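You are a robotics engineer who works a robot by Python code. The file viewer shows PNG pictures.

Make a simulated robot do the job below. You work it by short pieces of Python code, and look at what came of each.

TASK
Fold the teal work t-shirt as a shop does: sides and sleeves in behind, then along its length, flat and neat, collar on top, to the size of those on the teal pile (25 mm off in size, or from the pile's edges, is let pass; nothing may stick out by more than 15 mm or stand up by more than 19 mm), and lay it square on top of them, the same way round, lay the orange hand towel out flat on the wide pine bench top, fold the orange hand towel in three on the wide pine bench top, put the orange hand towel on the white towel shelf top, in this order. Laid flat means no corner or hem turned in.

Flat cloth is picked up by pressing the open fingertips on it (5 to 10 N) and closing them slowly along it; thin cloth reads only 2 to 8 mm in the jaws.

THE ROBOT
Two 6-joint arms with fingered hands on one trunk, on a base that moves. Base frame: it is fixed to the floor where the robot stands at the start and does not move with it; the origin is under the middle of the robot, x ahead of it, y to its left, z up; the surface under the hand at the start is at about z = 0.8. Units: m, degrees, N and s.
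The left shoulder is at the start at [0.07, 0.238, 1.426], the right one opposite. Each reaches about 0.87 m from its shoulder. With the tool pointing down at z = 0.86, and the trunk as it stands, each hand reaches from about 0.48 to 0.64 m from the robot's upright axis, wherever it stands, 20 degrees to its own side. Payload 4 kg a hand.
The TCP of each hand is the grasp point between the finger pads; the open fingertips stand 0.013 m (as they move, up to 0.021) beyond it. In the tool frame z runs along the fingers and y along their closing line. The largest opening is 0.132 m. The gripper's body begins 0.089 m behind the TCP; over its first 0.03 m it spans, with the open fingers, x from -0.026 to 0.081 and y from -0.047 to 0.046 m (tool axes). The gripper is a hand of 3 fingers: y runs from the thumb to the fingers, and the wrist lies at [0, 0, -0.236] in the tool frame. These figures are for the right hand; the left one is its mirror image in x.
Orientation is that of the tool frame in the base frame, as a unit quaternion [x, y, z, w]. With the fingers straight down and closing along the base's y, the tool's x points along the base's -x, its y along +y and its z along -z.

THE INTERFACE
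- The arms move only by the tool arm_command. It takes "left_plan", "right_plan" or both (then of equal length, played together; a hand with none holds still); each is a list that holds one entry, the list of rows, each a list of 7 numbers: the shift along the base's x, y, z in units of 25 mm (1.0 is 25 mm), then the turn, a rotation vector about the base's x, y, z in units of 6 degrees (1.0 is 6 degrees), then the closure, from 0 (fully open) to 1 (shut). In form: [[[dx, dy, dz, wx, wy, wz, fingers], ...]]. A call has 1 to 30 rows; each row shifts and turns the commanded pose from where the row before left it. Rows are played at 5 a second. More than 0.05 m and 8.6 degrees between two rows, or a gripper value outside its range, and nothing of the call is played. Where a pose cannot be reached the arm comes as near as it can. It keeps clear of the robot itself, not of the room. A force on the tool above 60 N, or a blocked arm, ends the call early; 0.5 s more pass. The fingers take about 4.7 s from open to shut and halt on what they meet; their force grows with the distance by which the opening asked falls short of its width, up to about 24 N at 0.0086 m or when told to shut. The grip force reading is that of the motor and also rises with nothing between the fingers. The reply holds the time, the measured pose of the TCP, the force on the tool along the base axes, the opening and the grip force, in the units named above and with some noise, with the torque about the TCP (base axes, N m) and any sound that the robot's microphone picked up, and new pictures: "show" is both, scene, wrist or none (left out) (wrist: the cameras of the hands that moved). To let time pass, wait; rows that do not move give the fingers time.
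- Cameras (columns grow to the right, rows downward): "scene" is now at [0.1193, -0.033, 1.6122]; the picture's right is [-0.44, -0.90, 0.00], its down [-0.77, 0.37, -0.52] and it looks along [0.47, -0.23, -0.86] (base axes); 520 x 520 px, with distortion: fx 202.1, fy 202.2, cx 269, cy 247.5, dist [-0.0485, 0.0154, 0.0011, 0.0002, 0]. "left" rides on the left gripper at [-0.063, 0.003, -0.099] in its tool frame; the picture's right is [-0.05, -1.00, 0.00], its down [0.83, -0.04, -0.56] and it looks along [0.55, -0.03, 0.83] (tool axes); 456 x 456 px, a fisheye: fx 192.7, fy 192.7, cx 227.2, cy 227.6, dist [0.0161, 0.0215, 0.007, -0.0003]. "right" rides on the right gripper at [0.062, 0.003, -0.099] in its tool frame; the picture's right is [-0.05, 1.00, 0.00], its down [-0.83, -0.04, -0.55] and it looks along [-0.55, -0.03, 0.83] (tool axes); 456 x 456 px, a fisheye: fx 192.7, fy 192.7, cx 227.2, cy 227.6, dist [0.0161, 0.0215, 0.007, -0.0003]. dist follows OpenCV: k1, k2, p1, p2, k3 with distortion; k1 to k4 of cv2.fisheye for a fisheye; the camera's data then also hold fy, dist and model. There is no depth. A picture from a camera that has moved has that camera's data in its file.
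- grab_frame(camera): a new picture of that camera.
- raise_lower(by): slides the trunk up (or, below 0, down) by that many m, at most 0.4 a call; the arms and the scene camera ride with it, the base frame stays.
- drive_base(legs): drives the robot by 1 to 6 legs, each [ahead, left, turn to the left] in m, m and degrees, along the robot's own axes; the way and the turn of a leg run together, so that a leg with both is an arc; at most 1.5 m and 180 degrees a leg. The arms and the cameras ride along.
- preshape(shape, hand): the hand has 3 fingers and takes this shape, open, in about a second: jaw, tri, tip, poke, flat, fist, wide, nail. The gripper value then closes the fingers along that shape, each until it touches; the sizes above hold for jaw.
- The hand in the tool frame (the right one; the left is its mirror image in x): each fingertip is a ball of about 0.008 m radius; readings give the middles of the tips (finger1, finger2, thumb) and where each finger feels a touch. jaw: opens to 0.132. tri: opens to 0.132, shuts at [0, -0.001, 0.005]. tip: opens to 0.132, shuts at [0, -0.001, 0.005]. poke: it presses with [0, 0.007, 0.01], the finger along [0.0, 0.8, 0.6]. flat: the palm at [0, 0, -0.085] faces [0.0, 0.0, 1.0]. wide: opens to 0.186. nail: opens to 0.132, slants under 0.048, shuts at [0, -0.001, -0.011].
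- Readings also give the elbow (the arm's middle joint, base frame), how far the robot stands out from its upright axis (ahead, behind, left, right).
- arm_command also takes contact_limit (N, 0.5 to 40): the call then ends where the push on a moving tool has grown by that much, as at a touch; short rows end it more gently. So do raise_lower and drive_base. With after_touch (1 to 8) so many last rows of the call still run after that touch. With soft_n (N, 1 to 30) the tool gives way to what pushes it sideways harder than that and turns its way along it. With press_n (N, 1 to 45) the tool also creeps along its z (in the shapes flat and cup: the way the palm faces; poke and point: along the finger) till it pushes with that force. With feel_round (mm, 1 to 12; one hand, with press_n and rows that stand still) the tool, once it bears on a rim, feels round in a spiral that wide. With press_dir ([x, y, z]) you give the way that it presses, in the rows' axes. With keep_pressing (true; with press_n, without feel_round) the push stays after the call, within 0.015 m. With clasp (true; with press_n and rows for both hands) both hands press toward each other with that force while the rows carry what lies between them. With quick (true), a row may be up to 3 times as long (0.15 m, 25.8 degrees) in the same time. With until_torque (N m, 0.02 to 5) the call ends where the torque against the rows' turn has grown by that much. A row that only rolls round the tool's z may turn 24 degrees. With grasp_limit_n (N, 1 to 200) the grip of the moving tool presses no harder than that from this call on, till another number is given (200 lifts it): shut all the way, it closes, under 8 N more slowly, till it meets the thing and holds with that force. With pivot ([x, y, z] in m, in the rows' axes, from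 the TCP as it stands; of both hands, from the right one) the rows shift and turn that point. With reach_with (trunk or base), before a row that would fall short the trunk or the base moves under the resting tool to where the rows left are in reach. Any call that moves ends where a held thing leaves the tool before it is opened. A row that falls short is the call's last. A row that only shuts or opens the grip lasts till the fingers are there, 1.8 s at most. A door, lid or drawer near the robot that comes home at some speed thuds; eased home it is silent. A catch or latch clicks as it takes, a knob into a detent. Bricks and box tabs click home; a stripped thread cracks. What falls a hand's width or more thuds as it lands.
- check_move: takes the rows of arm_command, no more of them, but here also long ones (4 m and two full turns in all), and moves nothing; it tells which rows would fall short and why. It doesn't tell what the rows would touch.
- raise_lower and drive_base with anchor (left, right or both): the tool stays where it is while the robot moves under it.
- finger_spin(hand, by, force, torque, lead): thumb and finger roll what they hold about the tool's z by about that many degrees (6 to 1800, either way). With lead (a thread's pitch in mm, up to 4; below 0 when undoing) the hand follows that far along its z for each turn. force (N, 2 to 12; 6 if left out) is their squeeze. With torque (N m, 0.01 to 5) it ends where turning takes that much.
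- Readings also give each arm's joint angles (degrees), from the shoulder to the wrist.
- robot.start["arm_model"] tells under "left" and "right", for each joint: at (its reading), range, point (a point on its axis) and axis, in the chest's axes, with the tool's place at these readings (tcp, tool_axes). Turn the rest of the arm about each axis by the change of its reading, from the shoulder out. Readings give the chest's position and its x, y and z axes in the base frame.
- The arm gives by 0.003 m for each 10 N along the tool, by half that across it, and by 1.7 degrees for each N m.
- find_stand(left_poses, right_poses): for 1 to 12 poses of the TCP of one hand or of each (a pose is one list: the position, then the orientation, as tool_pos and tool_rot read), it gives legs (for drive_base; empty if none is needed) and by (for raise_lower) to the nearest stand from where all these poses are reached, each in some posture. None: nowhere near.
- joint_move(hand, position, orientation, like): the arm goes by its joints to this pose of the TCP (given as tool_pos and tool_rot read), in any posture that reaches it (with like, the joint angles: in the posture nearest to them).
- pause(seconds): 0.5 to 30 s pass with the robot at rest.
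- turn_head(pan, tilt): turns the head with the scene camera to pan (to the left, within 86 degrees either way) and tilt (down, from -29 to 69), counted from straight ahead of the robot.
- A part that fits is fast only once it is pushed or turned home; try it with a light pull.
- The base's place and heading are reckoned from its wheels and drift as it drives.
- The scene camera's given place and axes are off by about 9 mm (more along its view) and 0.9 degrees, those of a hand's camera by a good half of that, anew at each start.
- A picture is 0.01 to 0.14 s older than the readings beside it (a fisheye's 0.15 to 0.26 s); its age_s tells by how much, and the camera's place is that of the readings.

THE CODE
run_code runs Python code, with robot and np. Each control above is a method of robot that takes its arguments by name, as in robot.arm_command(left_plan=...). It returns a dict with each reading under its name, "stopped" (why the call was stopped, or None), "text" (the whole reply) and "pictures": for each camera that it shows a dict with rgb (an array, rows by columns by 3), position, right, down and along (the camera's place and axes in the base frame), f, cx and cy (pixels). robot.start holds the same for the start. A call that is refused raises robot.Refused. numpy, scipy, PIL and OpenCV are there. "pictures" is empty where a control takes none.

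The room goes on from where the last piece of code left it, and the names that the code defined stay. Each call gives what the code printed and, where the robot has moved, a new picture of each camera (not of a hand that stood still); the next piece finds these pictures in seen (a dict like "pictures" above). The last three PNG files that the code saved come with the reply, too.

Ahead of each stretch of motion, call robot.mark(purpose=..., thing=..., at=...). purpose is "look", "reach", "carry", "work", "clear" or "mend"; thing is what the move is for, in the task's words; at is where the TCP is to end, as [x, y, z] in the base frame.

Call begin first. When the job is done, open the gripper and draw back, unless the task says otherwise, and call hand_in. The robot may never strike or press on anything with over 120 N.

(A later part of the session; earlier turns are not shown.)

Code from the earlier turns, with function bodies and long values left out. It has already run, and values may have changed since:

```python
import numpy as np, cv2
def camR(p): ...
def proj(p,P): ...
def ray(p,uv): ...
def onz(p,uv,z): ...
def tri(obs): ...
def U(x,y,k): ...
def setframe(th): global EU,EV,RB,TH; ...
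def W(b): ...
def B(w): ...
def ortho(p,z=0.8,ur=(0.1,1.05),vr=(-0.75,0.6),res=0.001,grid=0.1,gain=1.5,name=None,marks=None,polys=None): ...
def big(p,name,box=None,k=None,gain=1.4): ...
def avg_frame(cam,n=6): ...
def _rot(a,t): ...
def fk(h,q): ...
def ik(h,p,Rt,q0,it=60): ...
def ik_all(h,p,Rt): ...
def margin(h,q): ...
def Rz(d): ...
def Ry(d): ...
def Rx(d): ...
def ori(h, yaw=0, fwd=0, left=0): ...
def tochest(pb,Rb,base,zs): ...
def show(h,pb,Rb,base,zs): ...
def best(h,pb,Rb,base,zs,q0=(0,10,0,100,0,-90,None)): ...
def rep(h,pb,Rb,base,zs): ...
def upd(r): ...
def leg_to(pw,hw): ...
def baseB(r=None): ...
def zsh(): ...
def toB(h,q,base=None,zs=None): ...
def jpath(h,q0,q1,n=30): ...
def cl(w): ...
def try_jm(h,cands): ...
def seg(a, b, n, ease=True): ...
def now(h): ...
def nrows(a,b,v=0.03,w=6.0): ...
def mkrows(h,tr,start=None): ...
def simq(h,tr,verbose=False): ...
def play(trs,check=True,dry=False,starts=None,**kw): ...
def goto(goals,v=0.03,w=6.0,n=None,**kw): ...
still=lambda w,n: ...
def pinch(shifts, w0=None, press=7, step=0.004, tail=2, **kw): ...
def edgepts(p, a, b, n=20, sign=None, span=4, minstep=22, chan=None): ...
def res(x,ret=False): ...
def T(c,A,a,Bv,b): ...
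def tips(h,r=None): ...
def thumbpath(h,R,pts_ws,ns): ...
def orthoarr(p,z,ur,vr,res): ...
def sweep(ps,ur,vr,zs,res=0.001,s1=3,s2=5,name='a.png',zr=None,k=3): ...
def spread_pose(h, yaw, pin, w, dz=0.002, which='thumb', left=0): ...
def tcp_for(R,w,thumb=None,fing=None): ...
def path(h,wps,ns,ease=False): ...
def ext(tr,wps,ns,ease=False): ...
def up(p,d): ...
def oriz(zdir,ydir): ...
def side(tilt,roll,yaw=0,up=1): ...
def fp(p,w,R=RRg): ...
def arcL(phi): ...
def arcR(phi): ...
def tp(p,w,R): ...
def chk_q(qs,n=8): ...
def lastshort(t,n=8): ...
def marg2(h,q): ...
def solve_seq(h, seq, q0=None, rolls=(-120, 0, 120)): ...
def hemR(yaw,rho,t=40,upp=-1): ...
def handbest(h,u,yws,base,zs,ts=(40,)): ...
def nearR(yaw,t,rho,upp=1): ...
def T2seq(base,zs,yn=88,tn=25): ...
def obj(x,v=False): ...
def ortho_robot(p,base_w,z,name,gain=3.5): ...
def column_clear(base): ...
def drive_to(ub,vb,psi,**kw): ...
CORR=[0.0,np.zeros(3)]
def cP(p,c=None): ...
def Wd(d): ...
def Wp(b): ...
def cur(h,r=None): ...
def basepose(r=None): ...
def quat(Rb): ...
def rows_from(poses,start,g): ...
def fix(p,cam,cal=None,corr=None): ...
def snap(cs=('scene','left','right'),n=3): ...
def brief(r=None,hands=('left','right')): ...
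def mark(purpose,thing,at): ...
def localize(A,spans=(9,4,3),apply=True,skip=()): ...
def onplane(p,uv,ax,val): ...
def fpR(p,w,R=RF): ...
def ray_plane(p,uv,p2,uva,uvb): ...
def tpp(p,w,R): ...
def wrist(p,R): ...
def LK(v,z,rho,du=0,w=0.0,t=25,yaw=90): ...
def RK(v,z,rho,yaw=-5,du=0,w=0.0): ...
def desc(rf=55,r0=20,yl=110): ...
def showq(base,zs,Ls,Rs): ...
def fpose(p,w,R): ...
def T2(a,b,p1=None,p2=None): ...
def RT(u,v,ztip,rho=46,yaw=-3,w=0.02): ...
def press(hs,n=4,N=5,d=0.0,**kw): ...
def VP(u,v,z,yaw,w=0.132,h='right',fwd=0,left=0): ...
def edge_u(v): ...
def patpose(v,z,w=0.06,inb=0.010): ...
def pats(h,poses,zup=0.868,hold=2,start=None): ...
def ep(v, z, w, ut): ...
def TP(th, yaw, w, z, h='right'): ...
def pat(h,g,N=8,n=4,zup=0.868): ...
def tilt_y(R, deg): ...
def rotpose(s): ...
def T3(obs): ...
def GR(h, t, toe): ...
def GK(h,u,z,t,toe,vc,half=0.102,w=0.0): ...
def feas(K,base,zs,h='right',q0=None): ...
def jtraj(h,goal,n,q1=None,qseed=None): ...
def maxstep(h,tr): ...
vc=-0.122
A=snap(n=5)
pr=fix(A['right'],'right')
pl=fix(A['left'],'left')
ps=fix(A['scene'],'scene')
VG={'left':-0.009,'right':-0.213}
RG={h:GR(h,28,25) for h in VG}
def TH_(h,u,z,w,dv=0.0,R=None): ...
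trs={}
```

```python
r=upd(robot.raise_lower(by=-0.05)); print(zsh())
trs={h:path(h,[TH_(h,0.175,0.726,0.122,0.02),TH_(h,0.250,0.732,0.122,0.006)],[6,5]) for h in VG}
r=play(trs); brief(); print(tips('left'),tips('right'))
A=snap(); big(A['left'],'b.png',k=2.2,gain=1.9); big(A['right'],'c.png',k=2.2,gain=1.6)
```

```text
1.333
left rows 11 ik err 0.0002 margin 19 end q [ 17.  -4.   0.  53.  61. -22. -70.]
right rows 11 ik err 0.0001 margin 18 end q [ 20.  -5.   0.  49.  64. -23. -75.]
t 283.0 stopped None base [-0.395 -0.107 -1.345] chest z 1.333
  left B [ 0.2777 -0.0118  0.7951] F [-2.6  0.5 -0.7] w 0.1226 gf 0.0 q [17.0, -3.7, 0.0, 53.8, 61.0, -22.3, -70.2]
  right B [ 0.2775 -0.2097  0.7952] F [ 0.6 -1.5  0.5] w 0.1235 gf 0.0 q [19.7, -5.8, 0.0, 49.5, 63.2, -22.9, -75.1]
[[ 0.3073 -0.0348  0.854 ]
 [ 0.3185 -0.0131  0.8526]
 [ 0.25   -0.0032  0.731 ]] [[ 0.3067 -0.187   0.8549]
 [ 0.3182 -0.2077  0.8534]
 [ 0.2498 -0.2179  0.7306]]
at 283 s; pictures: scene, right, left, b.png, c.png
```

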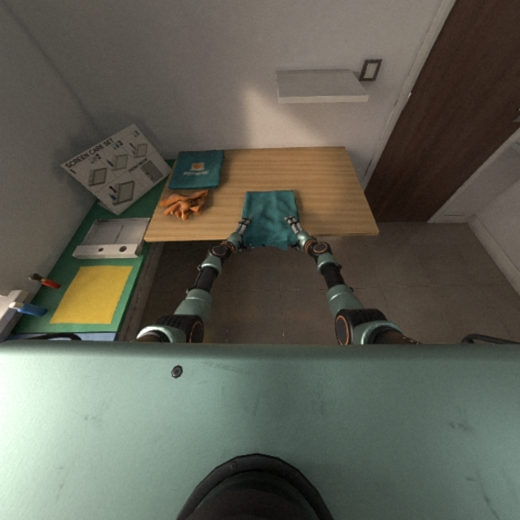

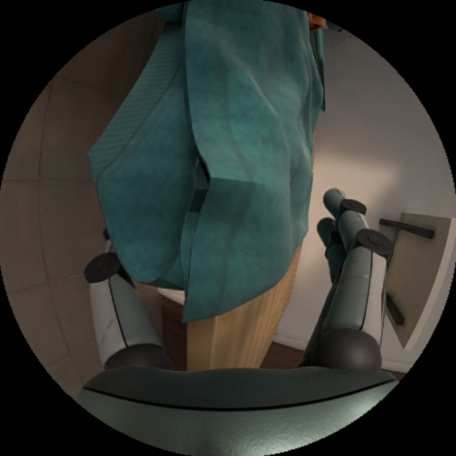

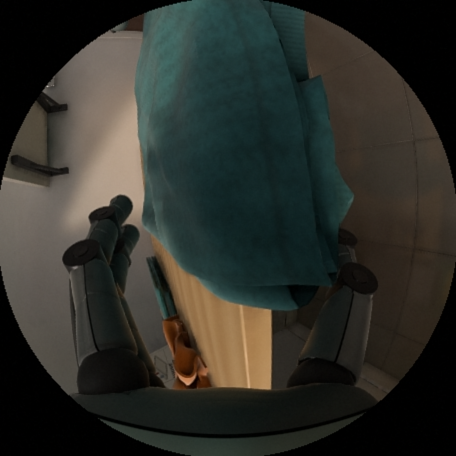

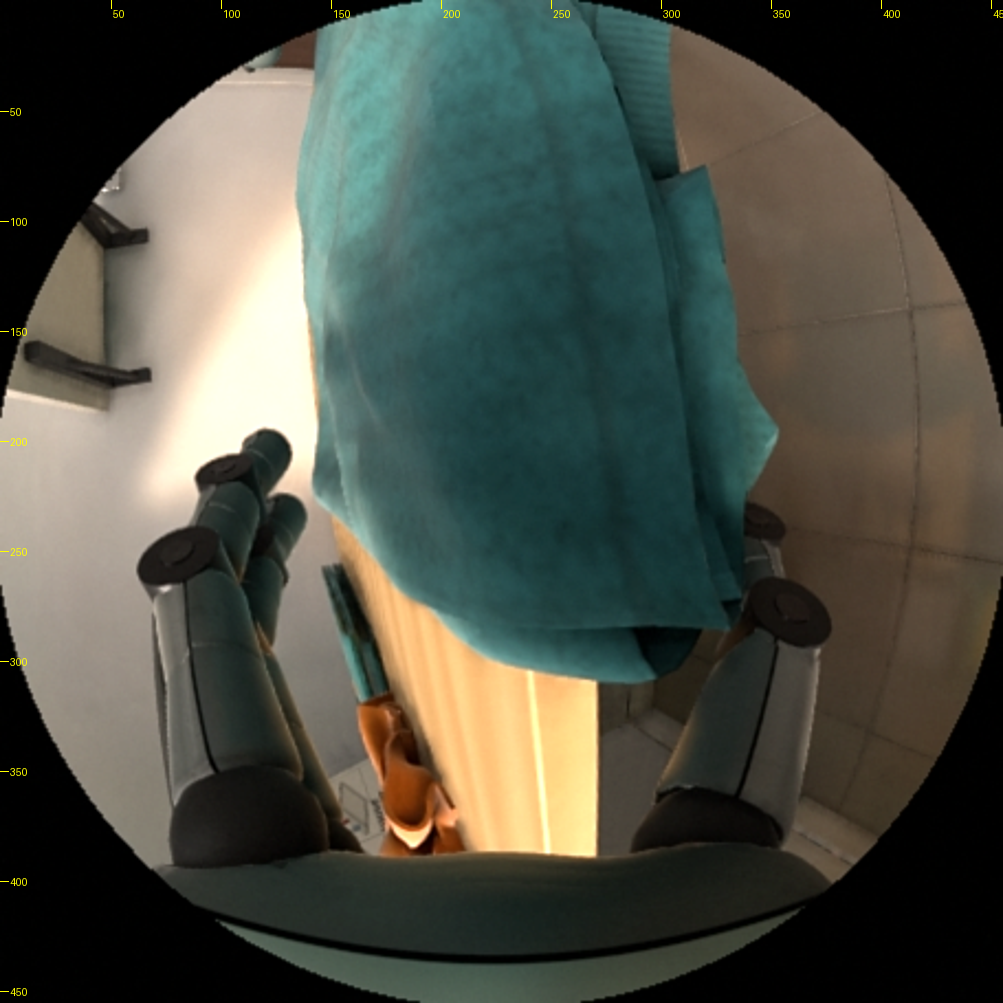

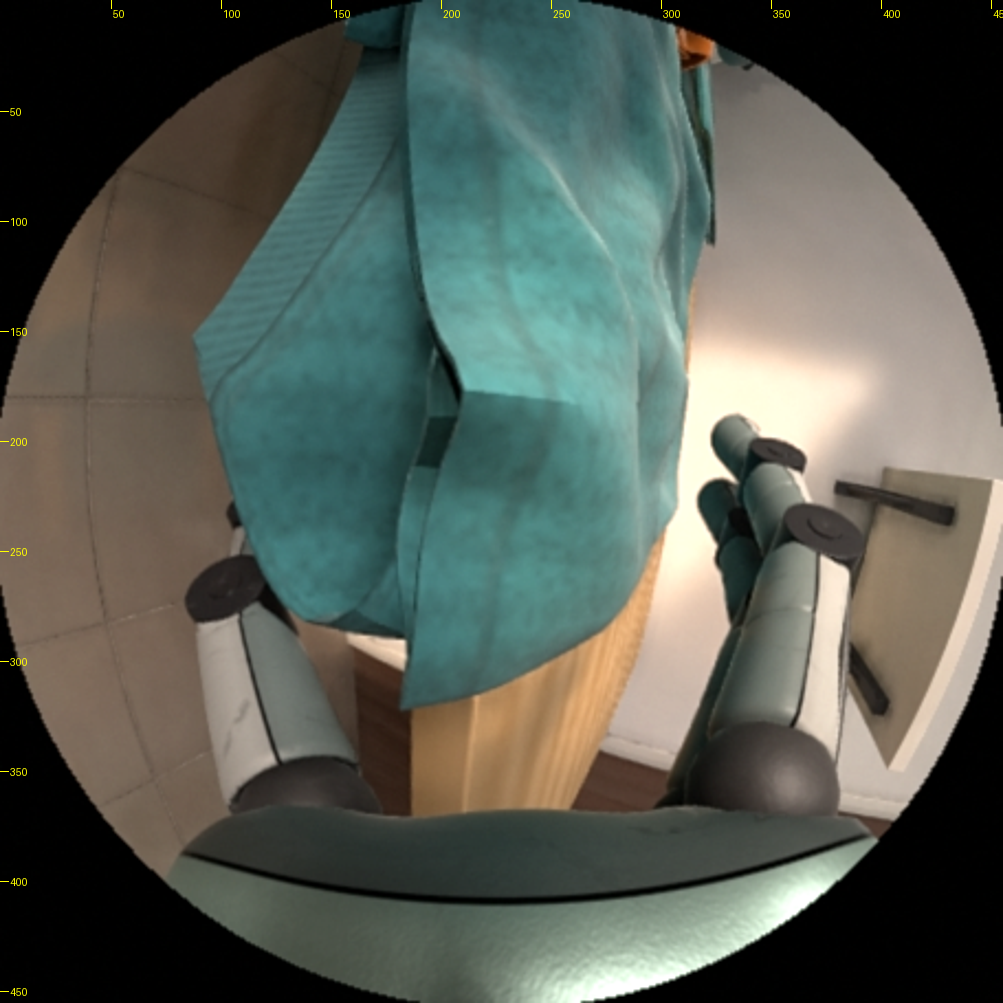

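```python
pr2=fix(A['right'],'right'); pl2=fix(A['left'],'left')
for n,a,b in (('right collar tip',[210.5,139],[87.5,152]),('hem right corner',[251,206],[182,322]),('hem tent',[267,149.5],[210,177]),('right shoulder',[237,186],[140,281])):
    print(n,T3([(pr,a),(pr2,b)]))
for n,a,b in (('left collar tip',[247,179.5],[353,195]),('left flap corner',[231,128],[321,75]),('hem left corner',[223,205.5],[331,285]),('left shoulder',[218,220.5],[298,308])):
    print(n,T3([(pl,a),(pl2,b)]))
print('bench lower edge',B(onz(pl2,[[271,320],[271,380]],0.777)),B(onz(pr2,[[186.5,330],[186.5,365]],0.777)))
print('bench upper edge',B(onz(pl2,[[241,310],[248,380]],0.8)),B(onz(pr2,[[215,320],[213,365]],0.8)))
```

```text
right collar tip (array([ 0.2087, -0.1814,  0.7505]), array([1.8, 1.8]))
hem right corner (array([ 0.2283, -0.2549,  0.8004]), array([0.2, 0.2]))
hem tent (array([ 0.2266, -0.191 ,  0.8118]), array([1., 1.]))
right shoulder (array([ 0.2174, -0.2347,  0.7858]), array([0.2, 0.2]))
left collar tip (array([ 0.2264, -0.0226,  0.739 ]), array([1.4, 1.4]))
left flap corner (array([ 0.2249, -0.0867,  0.7559]), array([2., 2.]))
hem left corner (array([0.2109, 0.0059, 0.7852]), array([1.1, 1.1]))
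left shoulder (array([0.2261, 0.0227, 0.7863]), array([1.7, 1.7]))
bench lower edge [[0.2604 0.0561 0.777 ]
 [0.26   0.1264 0.777 ]] [[ 0.2629 -0.2966  0.777 ]
 [ 0.2629 -0.3389  0.777 ]]
bench upper edge [[0.2593 0.0362 0.8   ]
 [0.259  0.1054 0.8   ]] [[ 0.2631 -0.2754  0.8   ]
 [ 0.2675 -0.3265  0.8   ]]
at 283 s; pictures: none, as the robot has not moved
```

```python
trs={h:path(h,[TH_(h,0.244,0.755,0.10,0.004),TH_(h,0.233,0.778,0.075,0.002),TH_(h,0.238,0.799,0.048)],[4,5,5]) for h in VG}
r=play(trs); brief(); print(tips('left'),tips('right'))
A=snap(); big(A['left'],'b.png',k=2.2,gain=1.9); big(A['right'],'c.png',k=2.2,gain=1.6); ortho(fix(A['scene'],'scene'),0.81,(0.12,0.62),(-0.35,0.1),0.0005,0.05,1.6,'a.png');
```

```text
left rows 14 ik err 0.0002 margin 18 end q [  9.  -5.   0.  71.  44. -28. -53.]
right rows 14 ik err 0.0002 margin 17 end q [ 11.  -6.   0.  68.  46. -29. -57.]
t 286.2 stopped None base [-0.395 -0.107 -1.345] chest z 1.333
  left B [ 0.2497 -0.012   0.8298] F [-2.6  0.8 -0.6] w 0.0509 gf 2.9 q [8.4, -4.5, 0.0, 71.9, 44.0, -28.3, -52.5]
  right B [ 0.2492 -0.2102  0.8287] F [ 0.5 -1.6  0. ] w 0.0448 gf 0.0 q [10.4, -6.9, 0.0, 68.9, 44.6, -28.9, -56.0]
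[[ 0.2637 -0.0298  0.8572]
 [ 0.2733 -0.0077  0.8561]
 [ 0.2369 -0.0081  0.7972]] [[ 0.2615 -0.1933  0.8535]
 [ 0.2711 -0.2152  0.8528]
 [ 0.2385 -0.2133  0.7996]]
at 287 s; pictures: scene, right, left, b.png, c.png, a.png
```

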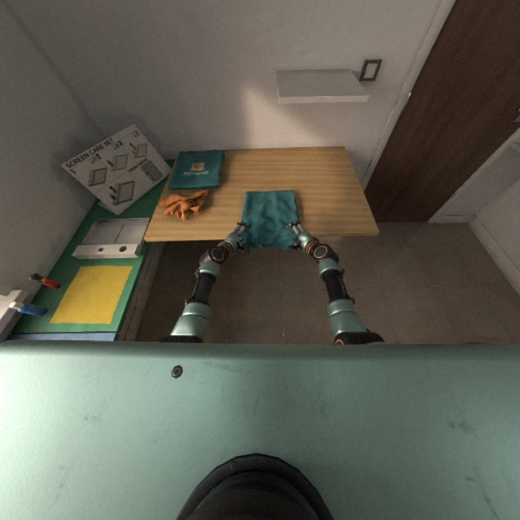

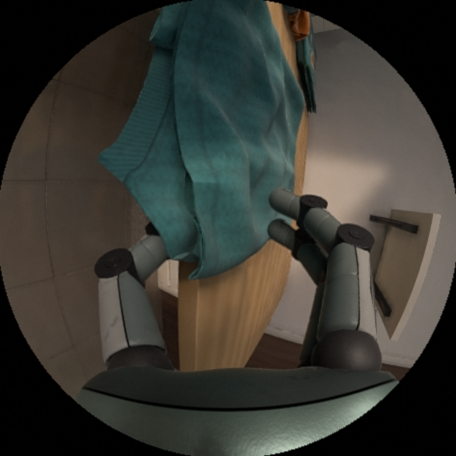

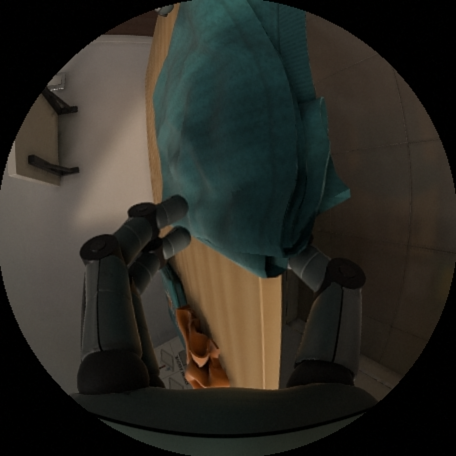

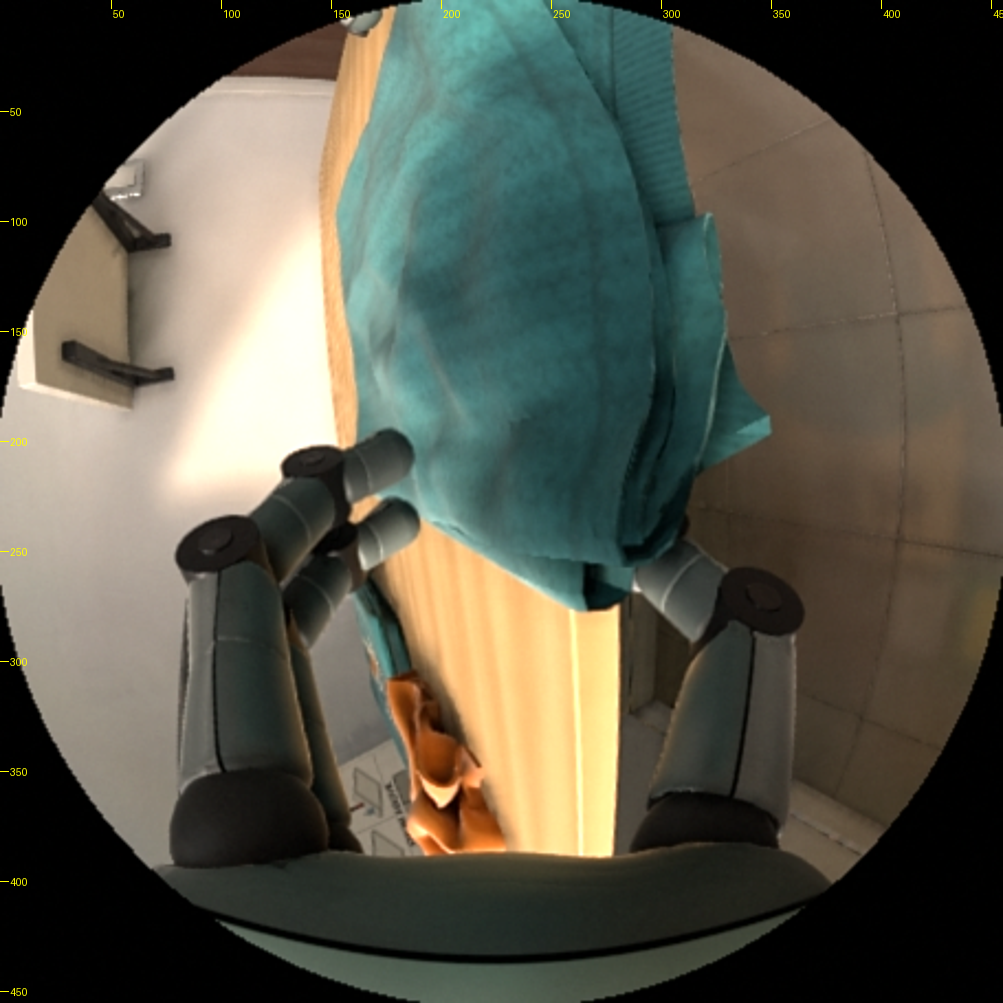

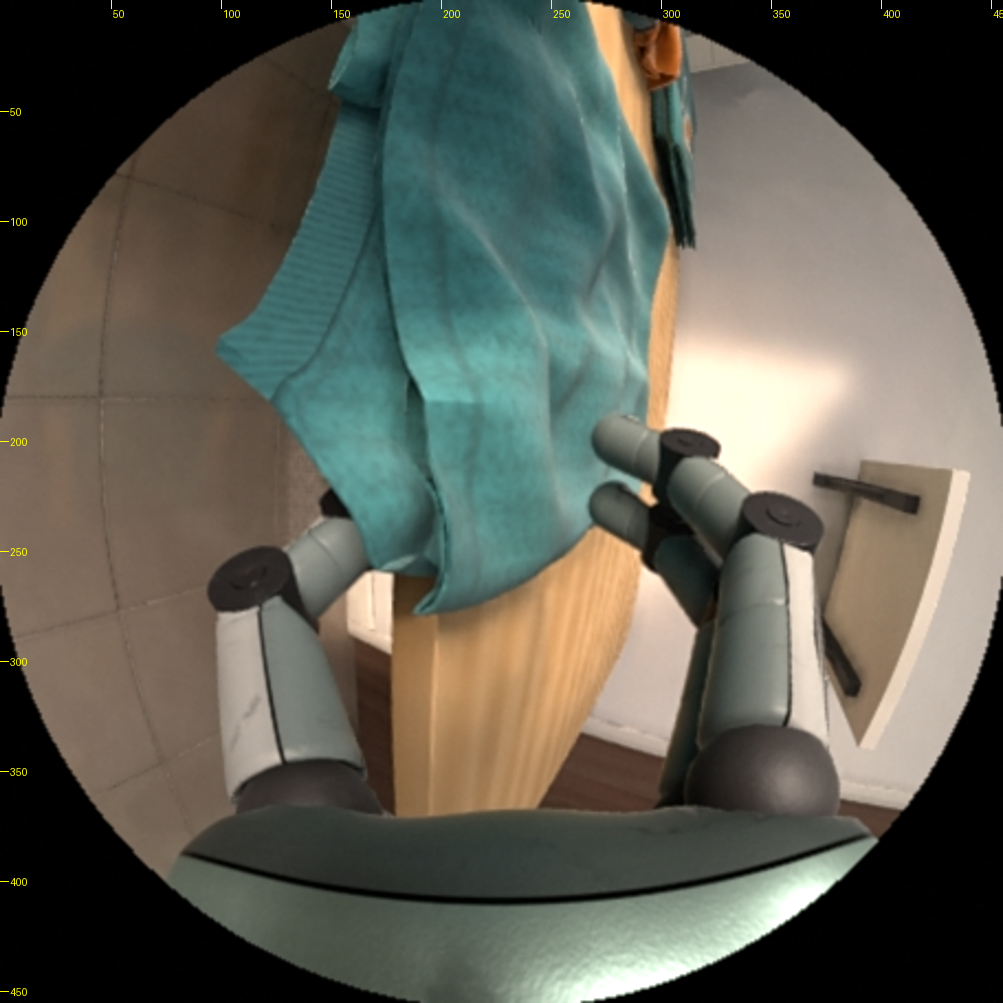

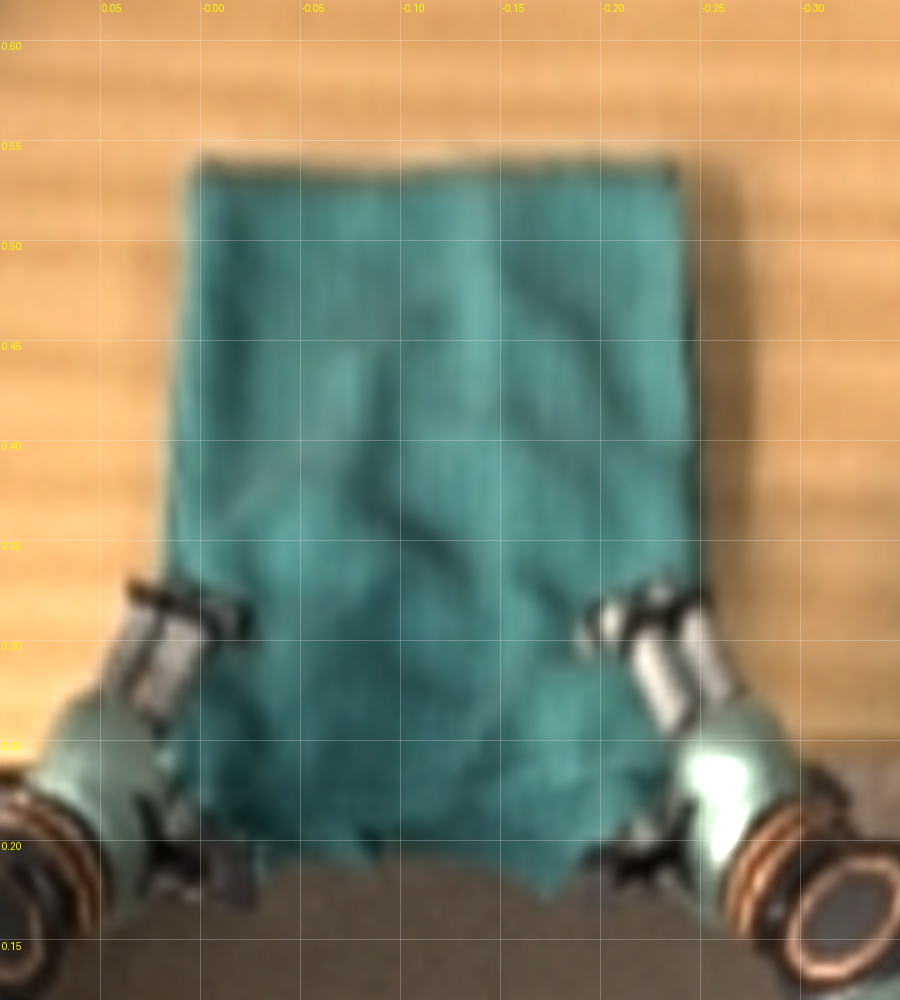

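```python
trs={}
for h in VG:
    t0=tips(h)[2]; t1=np.array([0.247,VG[h],0.803]); ws=list(np.linspace(0.048,0.012,8)[1:])
    tr=[tpp(t0+(t1-t0)*min(1,(i+1)/4),w,RG[h]) for i,w in enumerate(ws)]
    p=tpp(t1,0.007,RG[h])[0]; tr+=[(p,RG[h],0.0)]*5; trs[h]=tr
r=play(trs,grasp_limit_n=12); brief(); print(tips('left'),tips('right'))
A=snap(); A_grip=A; big(A['left'],'b.png',k=2.2,gain=1.9); big(A['right'],'c.png',k=2.2,gain=1.6)
```

```text
left rows 12 ik err 0.0002 margin 18 end q [  9.  -4.   0.  68.  49. -26. -58.]
right rows 12 ik err 0.0001 margin 17 end q [ 11.  -6.   0.  65.  50. -27. -61.]
t 289.7 stopped None base [-0.395 -0.107 -1.345] chest z 1.333
  left B [ 0.249  -0.0093  0.8163] F [-2.4  1.   0.7] w 0.0 gf 5.0 q [9.1, -4.1, 0.0, 68.5, 48.5, -26.5, -57.1]
  right B [ 0.2492 -0.2128  0.8171] F [ 1.5 -1.4  2.1] w 0.0003 gf 12.0 q [11.3, -6.2, 0.0, 65.5, 49.4, -27.7, -60.7]
[[ 0.2529 -0.0247  0.8201]
 [ 0.2635 -0.0028  0.8195]
 [ 0.2472 -0.0095  0.8001]] [[ 0.2534 -0.198   0.8248]
 [ 0.2654 -0.2194  0.8247]
 [ 0.2494 -0.2122  0.8061]]
at 290 s; pictures: scene, right, left, b.png, c.png
```

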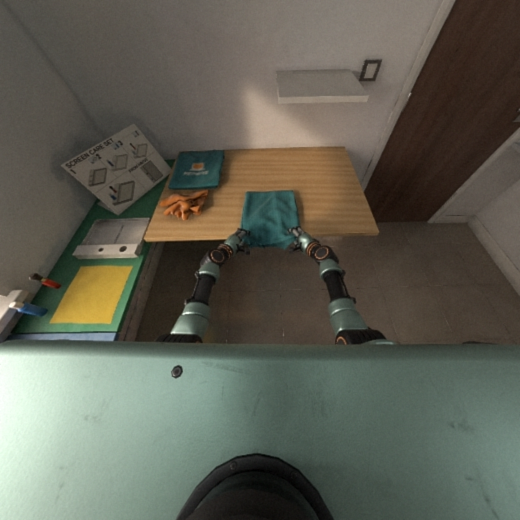

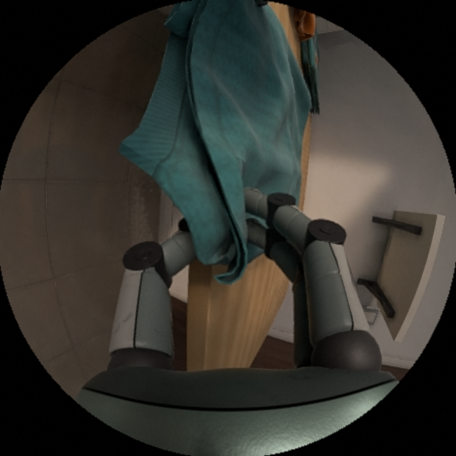

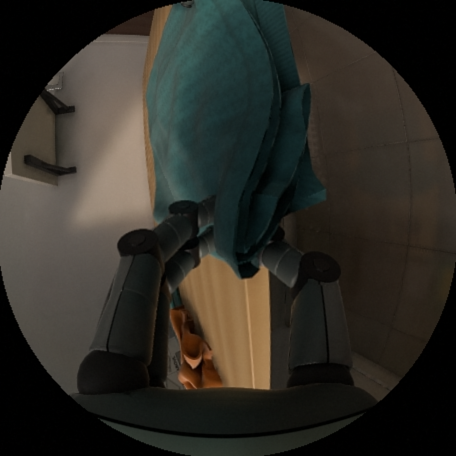

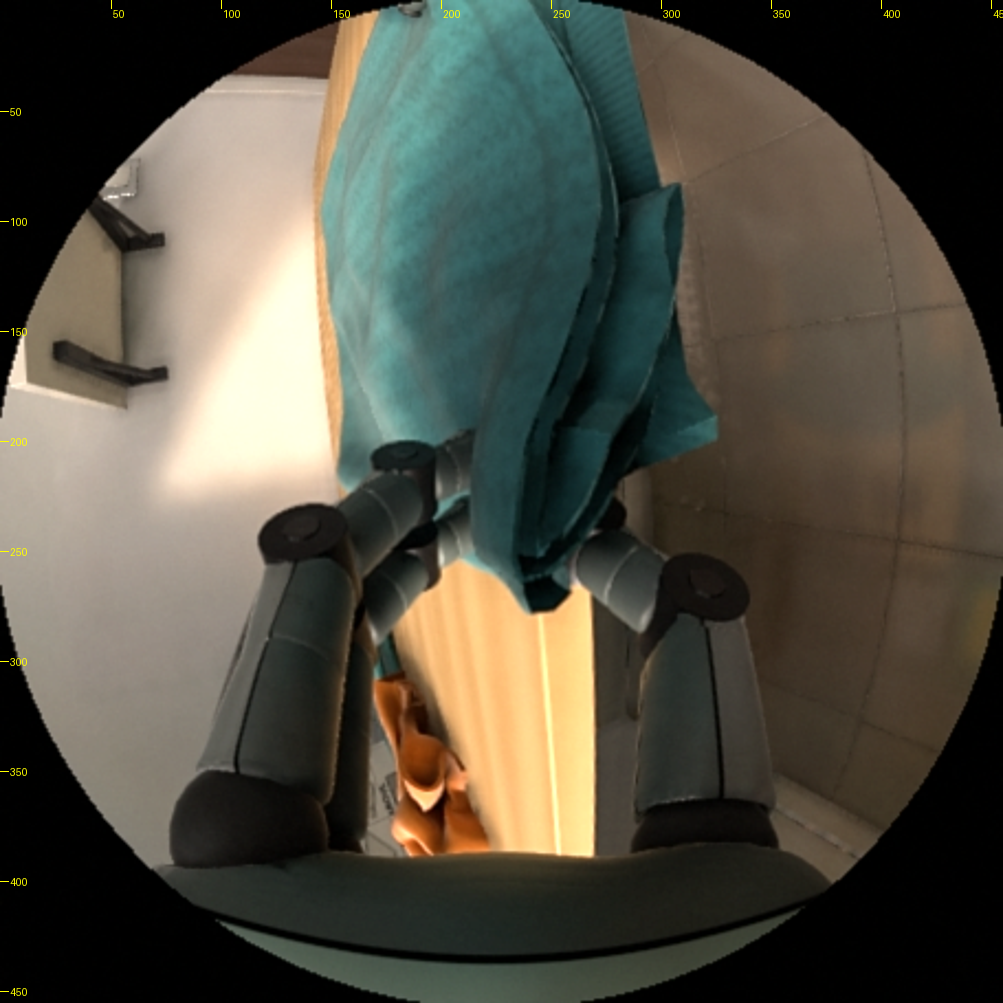

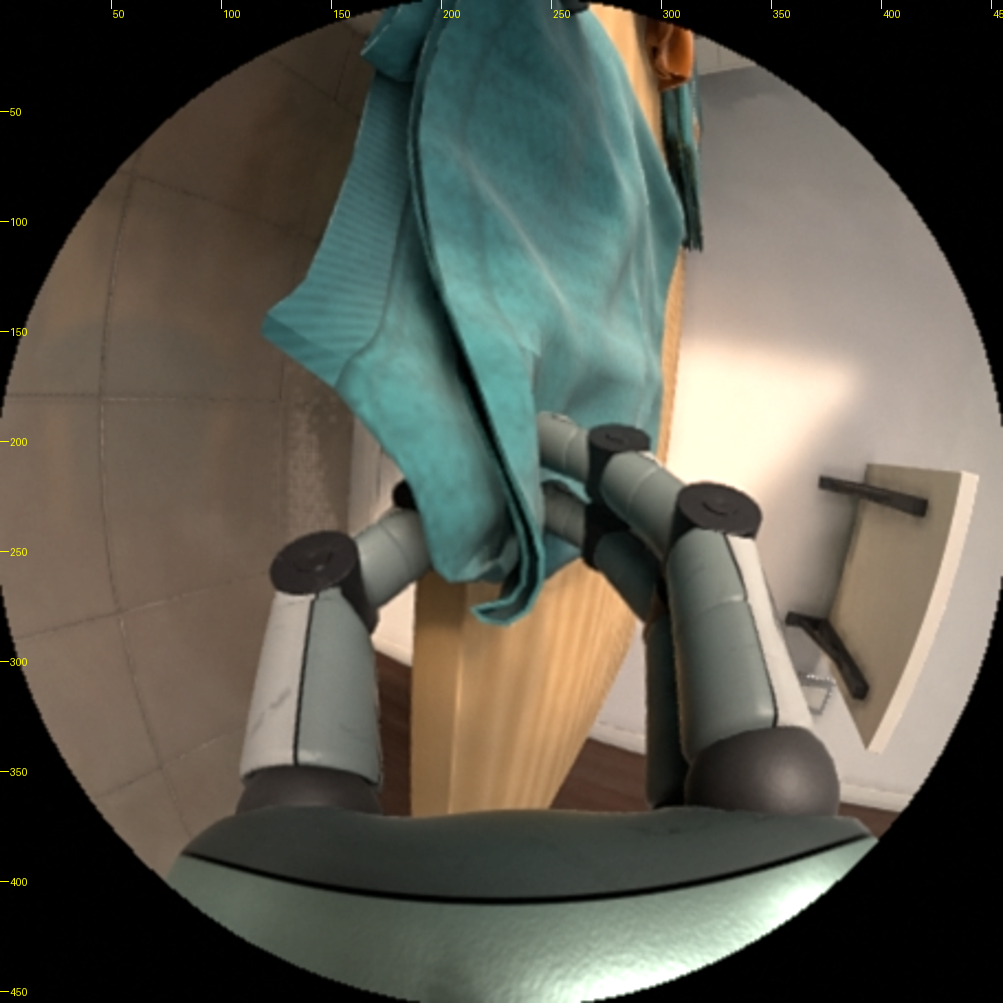

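```python
mark('carry','teal work t-shirt',[0.858,0.18,0.85])
P0={h:cur(h)[0].copy() for h in VG}
def CK(h,u,z,t,dv=0.0,w=0.0): return (np.array([u,P0[h][1]+dv,z]),GR(h,t,25),w)
trs={h:[now(h)]*1+path(h,[CK(h,0.250,0.85,32)],[4]) for h in VG}
r=play(trs,grasp_limit_n=15); brief(); print(r['left_fingertips'],r['right_fingertips'])
```

```text
left rows 5 ik err 0.0 margin 18 end q [  9.  -5.   0.  77.  34. -36. -41.]
right rows 5 ik err 0.0001 margin 17 end q [ 11.  -6.   0.  74.  35. -37. -44.]
t 291.7 stopped None base [-0.395 -0.107 -1.345] chest z 1.333
  left B [ 0.2498 -0.0092  0.849 ] F [-2.1  0.3 -0.9] w 0.0 gf 15.2 q [8.5, -4.5, 0.0, 77.6, 34.1, -35.6, -40.8]
  right B [ 0.2502 -0.2127  0.8488] F [ 0.7 -1.7  0. ] w 0.0003 gf 15.0 q [10.6, -7.0, 0.0, 74.6, 34.3, -36.3, -44.4]
[[-0.0118, 0.0069, 0.0059], [0.0118, 0.0068, 0.0059], [0.0002, -0.0137, 0.0045]] [[0.0121, 0.0108, 0.0057], [-0.0124, 0.0125, 0.0067], [-0.0002, -0.0096, 0.0054]]
at 292 s; pictures: scene, right, left
```

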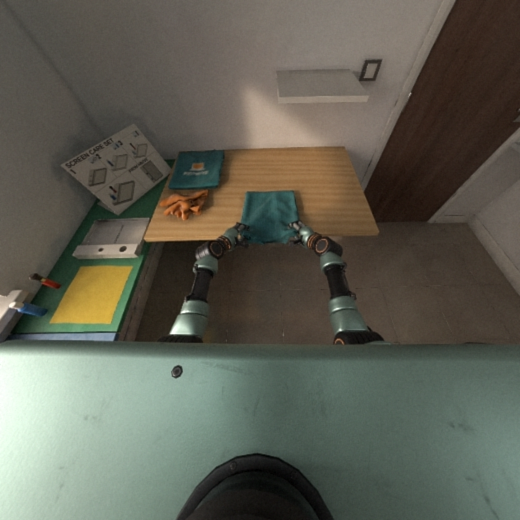

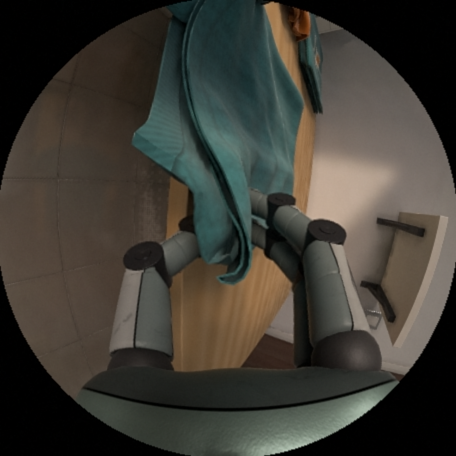

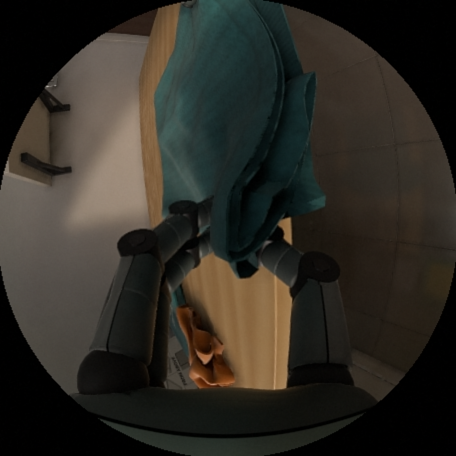

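```python
trs={h:path(h,[CK(h,0.285,0.96,48),CK(h,0.30,1.07,56),CK(h,0.275,1.15,56),CK(h,0.265,1.19,55)],[6,6,5,4]) for h in VG}
for h in VG: qs,e,mm=simq(h,trs[h]); print([round(marg2(h,q)) for q in qs])
r=play(trs); brief()
A=snap(); A_hang=A; big(A['scene'],'a.png',box=(170,120,370,290),k=5,gain=1.7); big(A['left'],'b.png',k=2.2,gain=1.9); big(A['right'],'c.png',k=2.2,gain=1.6)
```

```text
[10, 10, 10, 12, 14, 16, 18, 19, 21, 23, 25, 25, 22, 19, 17, 14, 12, 11, 9, 8, 7]
[5, 5, 5, 7, 9, 12, 13, 14, 16, 17, 19, 21, 21, 20, 18, 15, 13, 12, 10, 9, 8]
left rows 21 ik err 0.0001 margin 7 end q [  47.   -6.    0.   96.   18. -108.   -1.]
right rows 21 ik err 0.0001 margin 8 end q [  48.   -9.    0.   93.   17. -107.   -3.]
t 297.1 stopped None base [-0.395 -0.107 -1.345] chest z 1.333
  left B [ 0.2656 -0.009   1.1899] F [-1.1  0.4 -1.1] w 0.0 gf 15.0 q [47.1, -5.5, 0.0, 96.5, 18.2, -108.6, 0.0]
  right B [ 0.2654 -0.212   1.1895] F [ 0.7 -1.3 -0.9] w 0.0003 gf 14.9 q [48.1, -9.6, 0.0, 93.5, 15.5, -107.4, -2.5]
at 298 s; pictures: scene, right, left, a.png, b.png, c.png
```

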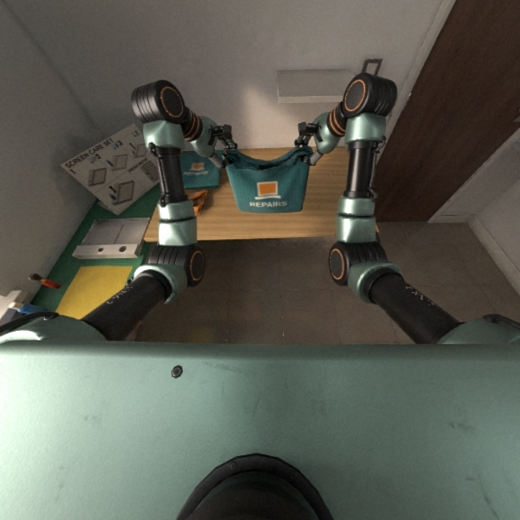

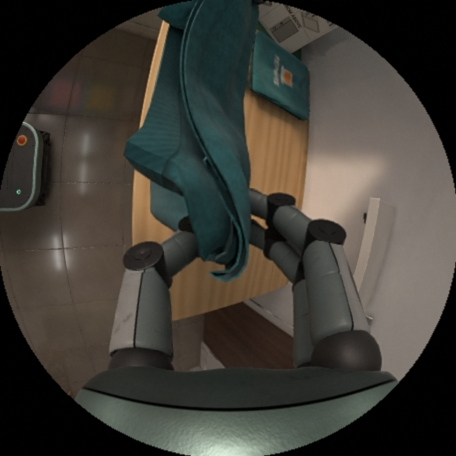

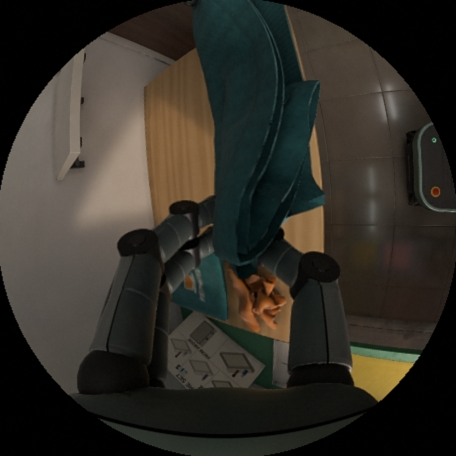

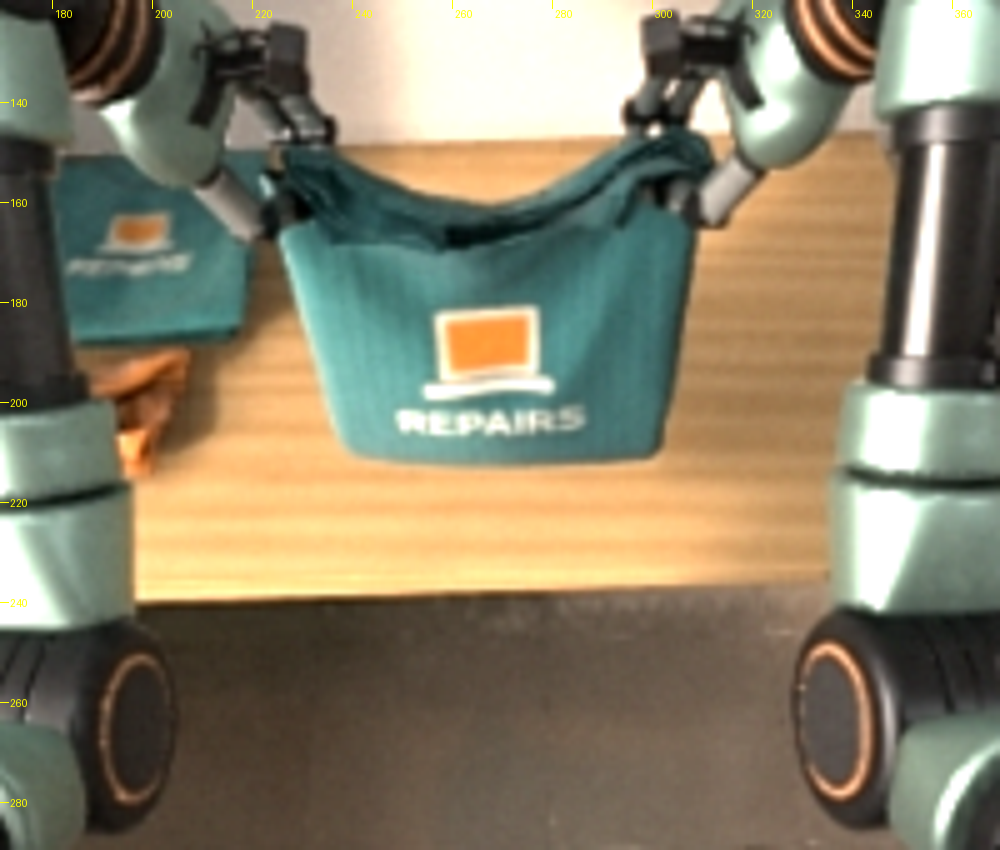

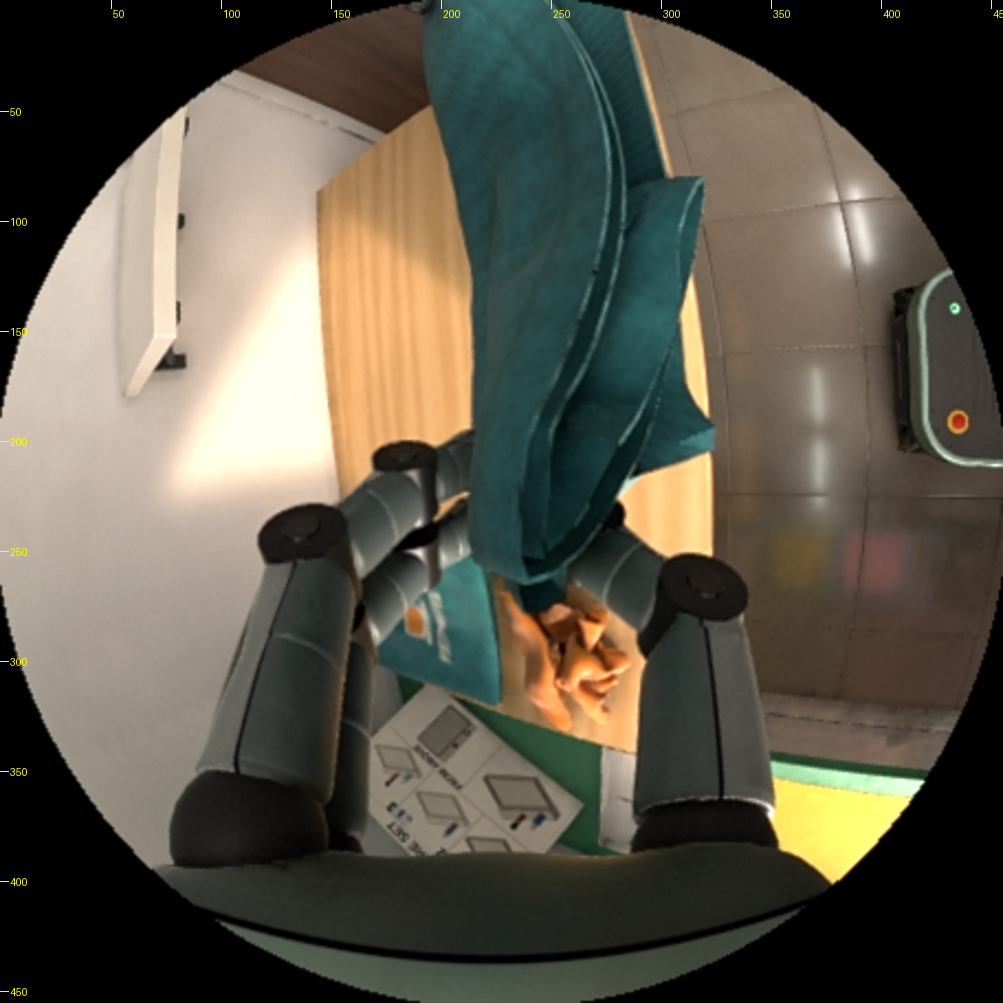

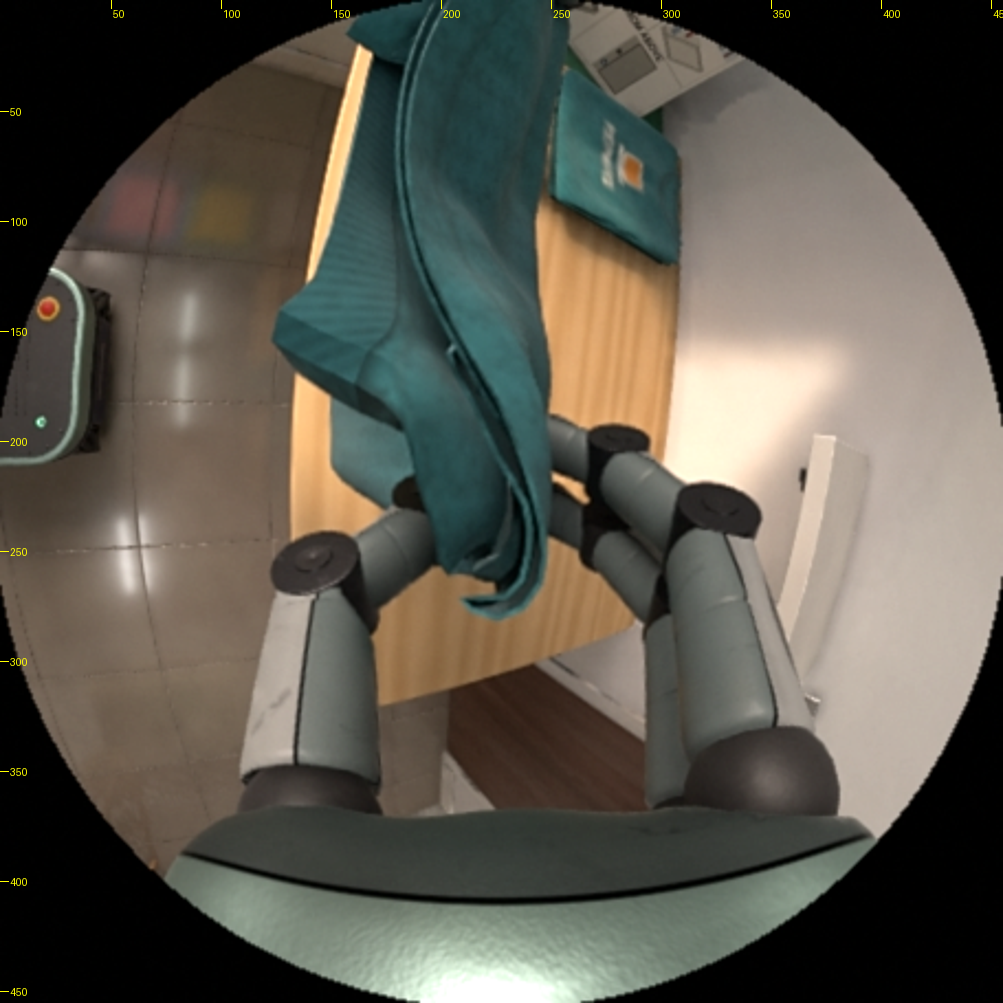

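```python
ps=fix(A['scene'],'scene'); pr=fix(A['right'],'right')
print('fold right corner',T3([(ps,[301,210.5]),(pr,[151,208])]))
for uu in (0.25,0.265,0.28): print(uu,onplane(ps,[241,210.5],0,uu),onplane(ps,[270,212.3],0,uu),onplane(ps,[300,210.5],0,uu))
```

```text
fold right corner (array([ 0.2746, -0.2382,  0.9387]), array([2., 2.]))
0.25 [ 0.25   -0.0098  0.9735] [ 0.25   -0.1178  0.9594] [ 0.25   -0.2308  0.9653]
0.265 [ 0.265  -0.0068  0.9575] [ 0.265  -0.1179  0.943 ] [ 0.265  -0.2341  0.9491]
0.28 [ 0.28   -0.0037  0.9415] [ 0.28   -0.118   0.9266] [ 0.28   -0.2375  0.9328]
at 298 s; pictures: none, as the robot has not moved
```

```python
b=baseB()
r=drive_to(b[0]+0.28,b[1]+0.398,b[2]); brief()
r=upd(robot.pause(seconds=1.0))
A=snap(n=5); A_p1=A; k=localize(A,apply=False); print(CORR)
big(A['scene'],'a.png',box=(170,120,370,290),k=5,gain=1.7); big(A['left'],'b.png',k=2.2,gain=1.9); big(A['right'],'c.png',k=2.2,gain=1.6)
```

```text
leg [0.271 0.404 0.   ]
None [-0.119  0.289 -1.345]
t 300.8 stopped None base [-0.119  0.289 -1.345] chest z 1.333
  left B [0.5418 0.3967 1.1892] F [-1.1  0.7 -1.3] w 0.0 gf 15.1 q [47.1, -5.6, 0.0, 96.8, 18.1, -108.8, 0.0]
  right B [0.5414 0.1931 1.1895] F [ 0.7 -0.8 -1.4] w 0.0003 gf 14.7 q [48.0, -9.5, 0.0, 94.0, 15.6, -107.7, -2.5]
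corr 2.55 [-0.0225  0.0028  0.    ] [('scene', 'front', 38, 0.7), ('scene', 'left', 11, -0.0), ('scene', 'right', 4, -4.6), ('left', 'front', 5, -1.9), ('left', 'left', 10, 1.0), ('right', 'front', 24, -0.4), ('right', 'back', 3, -1.4), ('right', 'left', 5, -2.4)]
[np.float64(2.1550618167466444), array([-0.0184,  0.0056,  0.    ])]
at 303 s; pictures: scene, right, left, a.png, b.png, c.png
```

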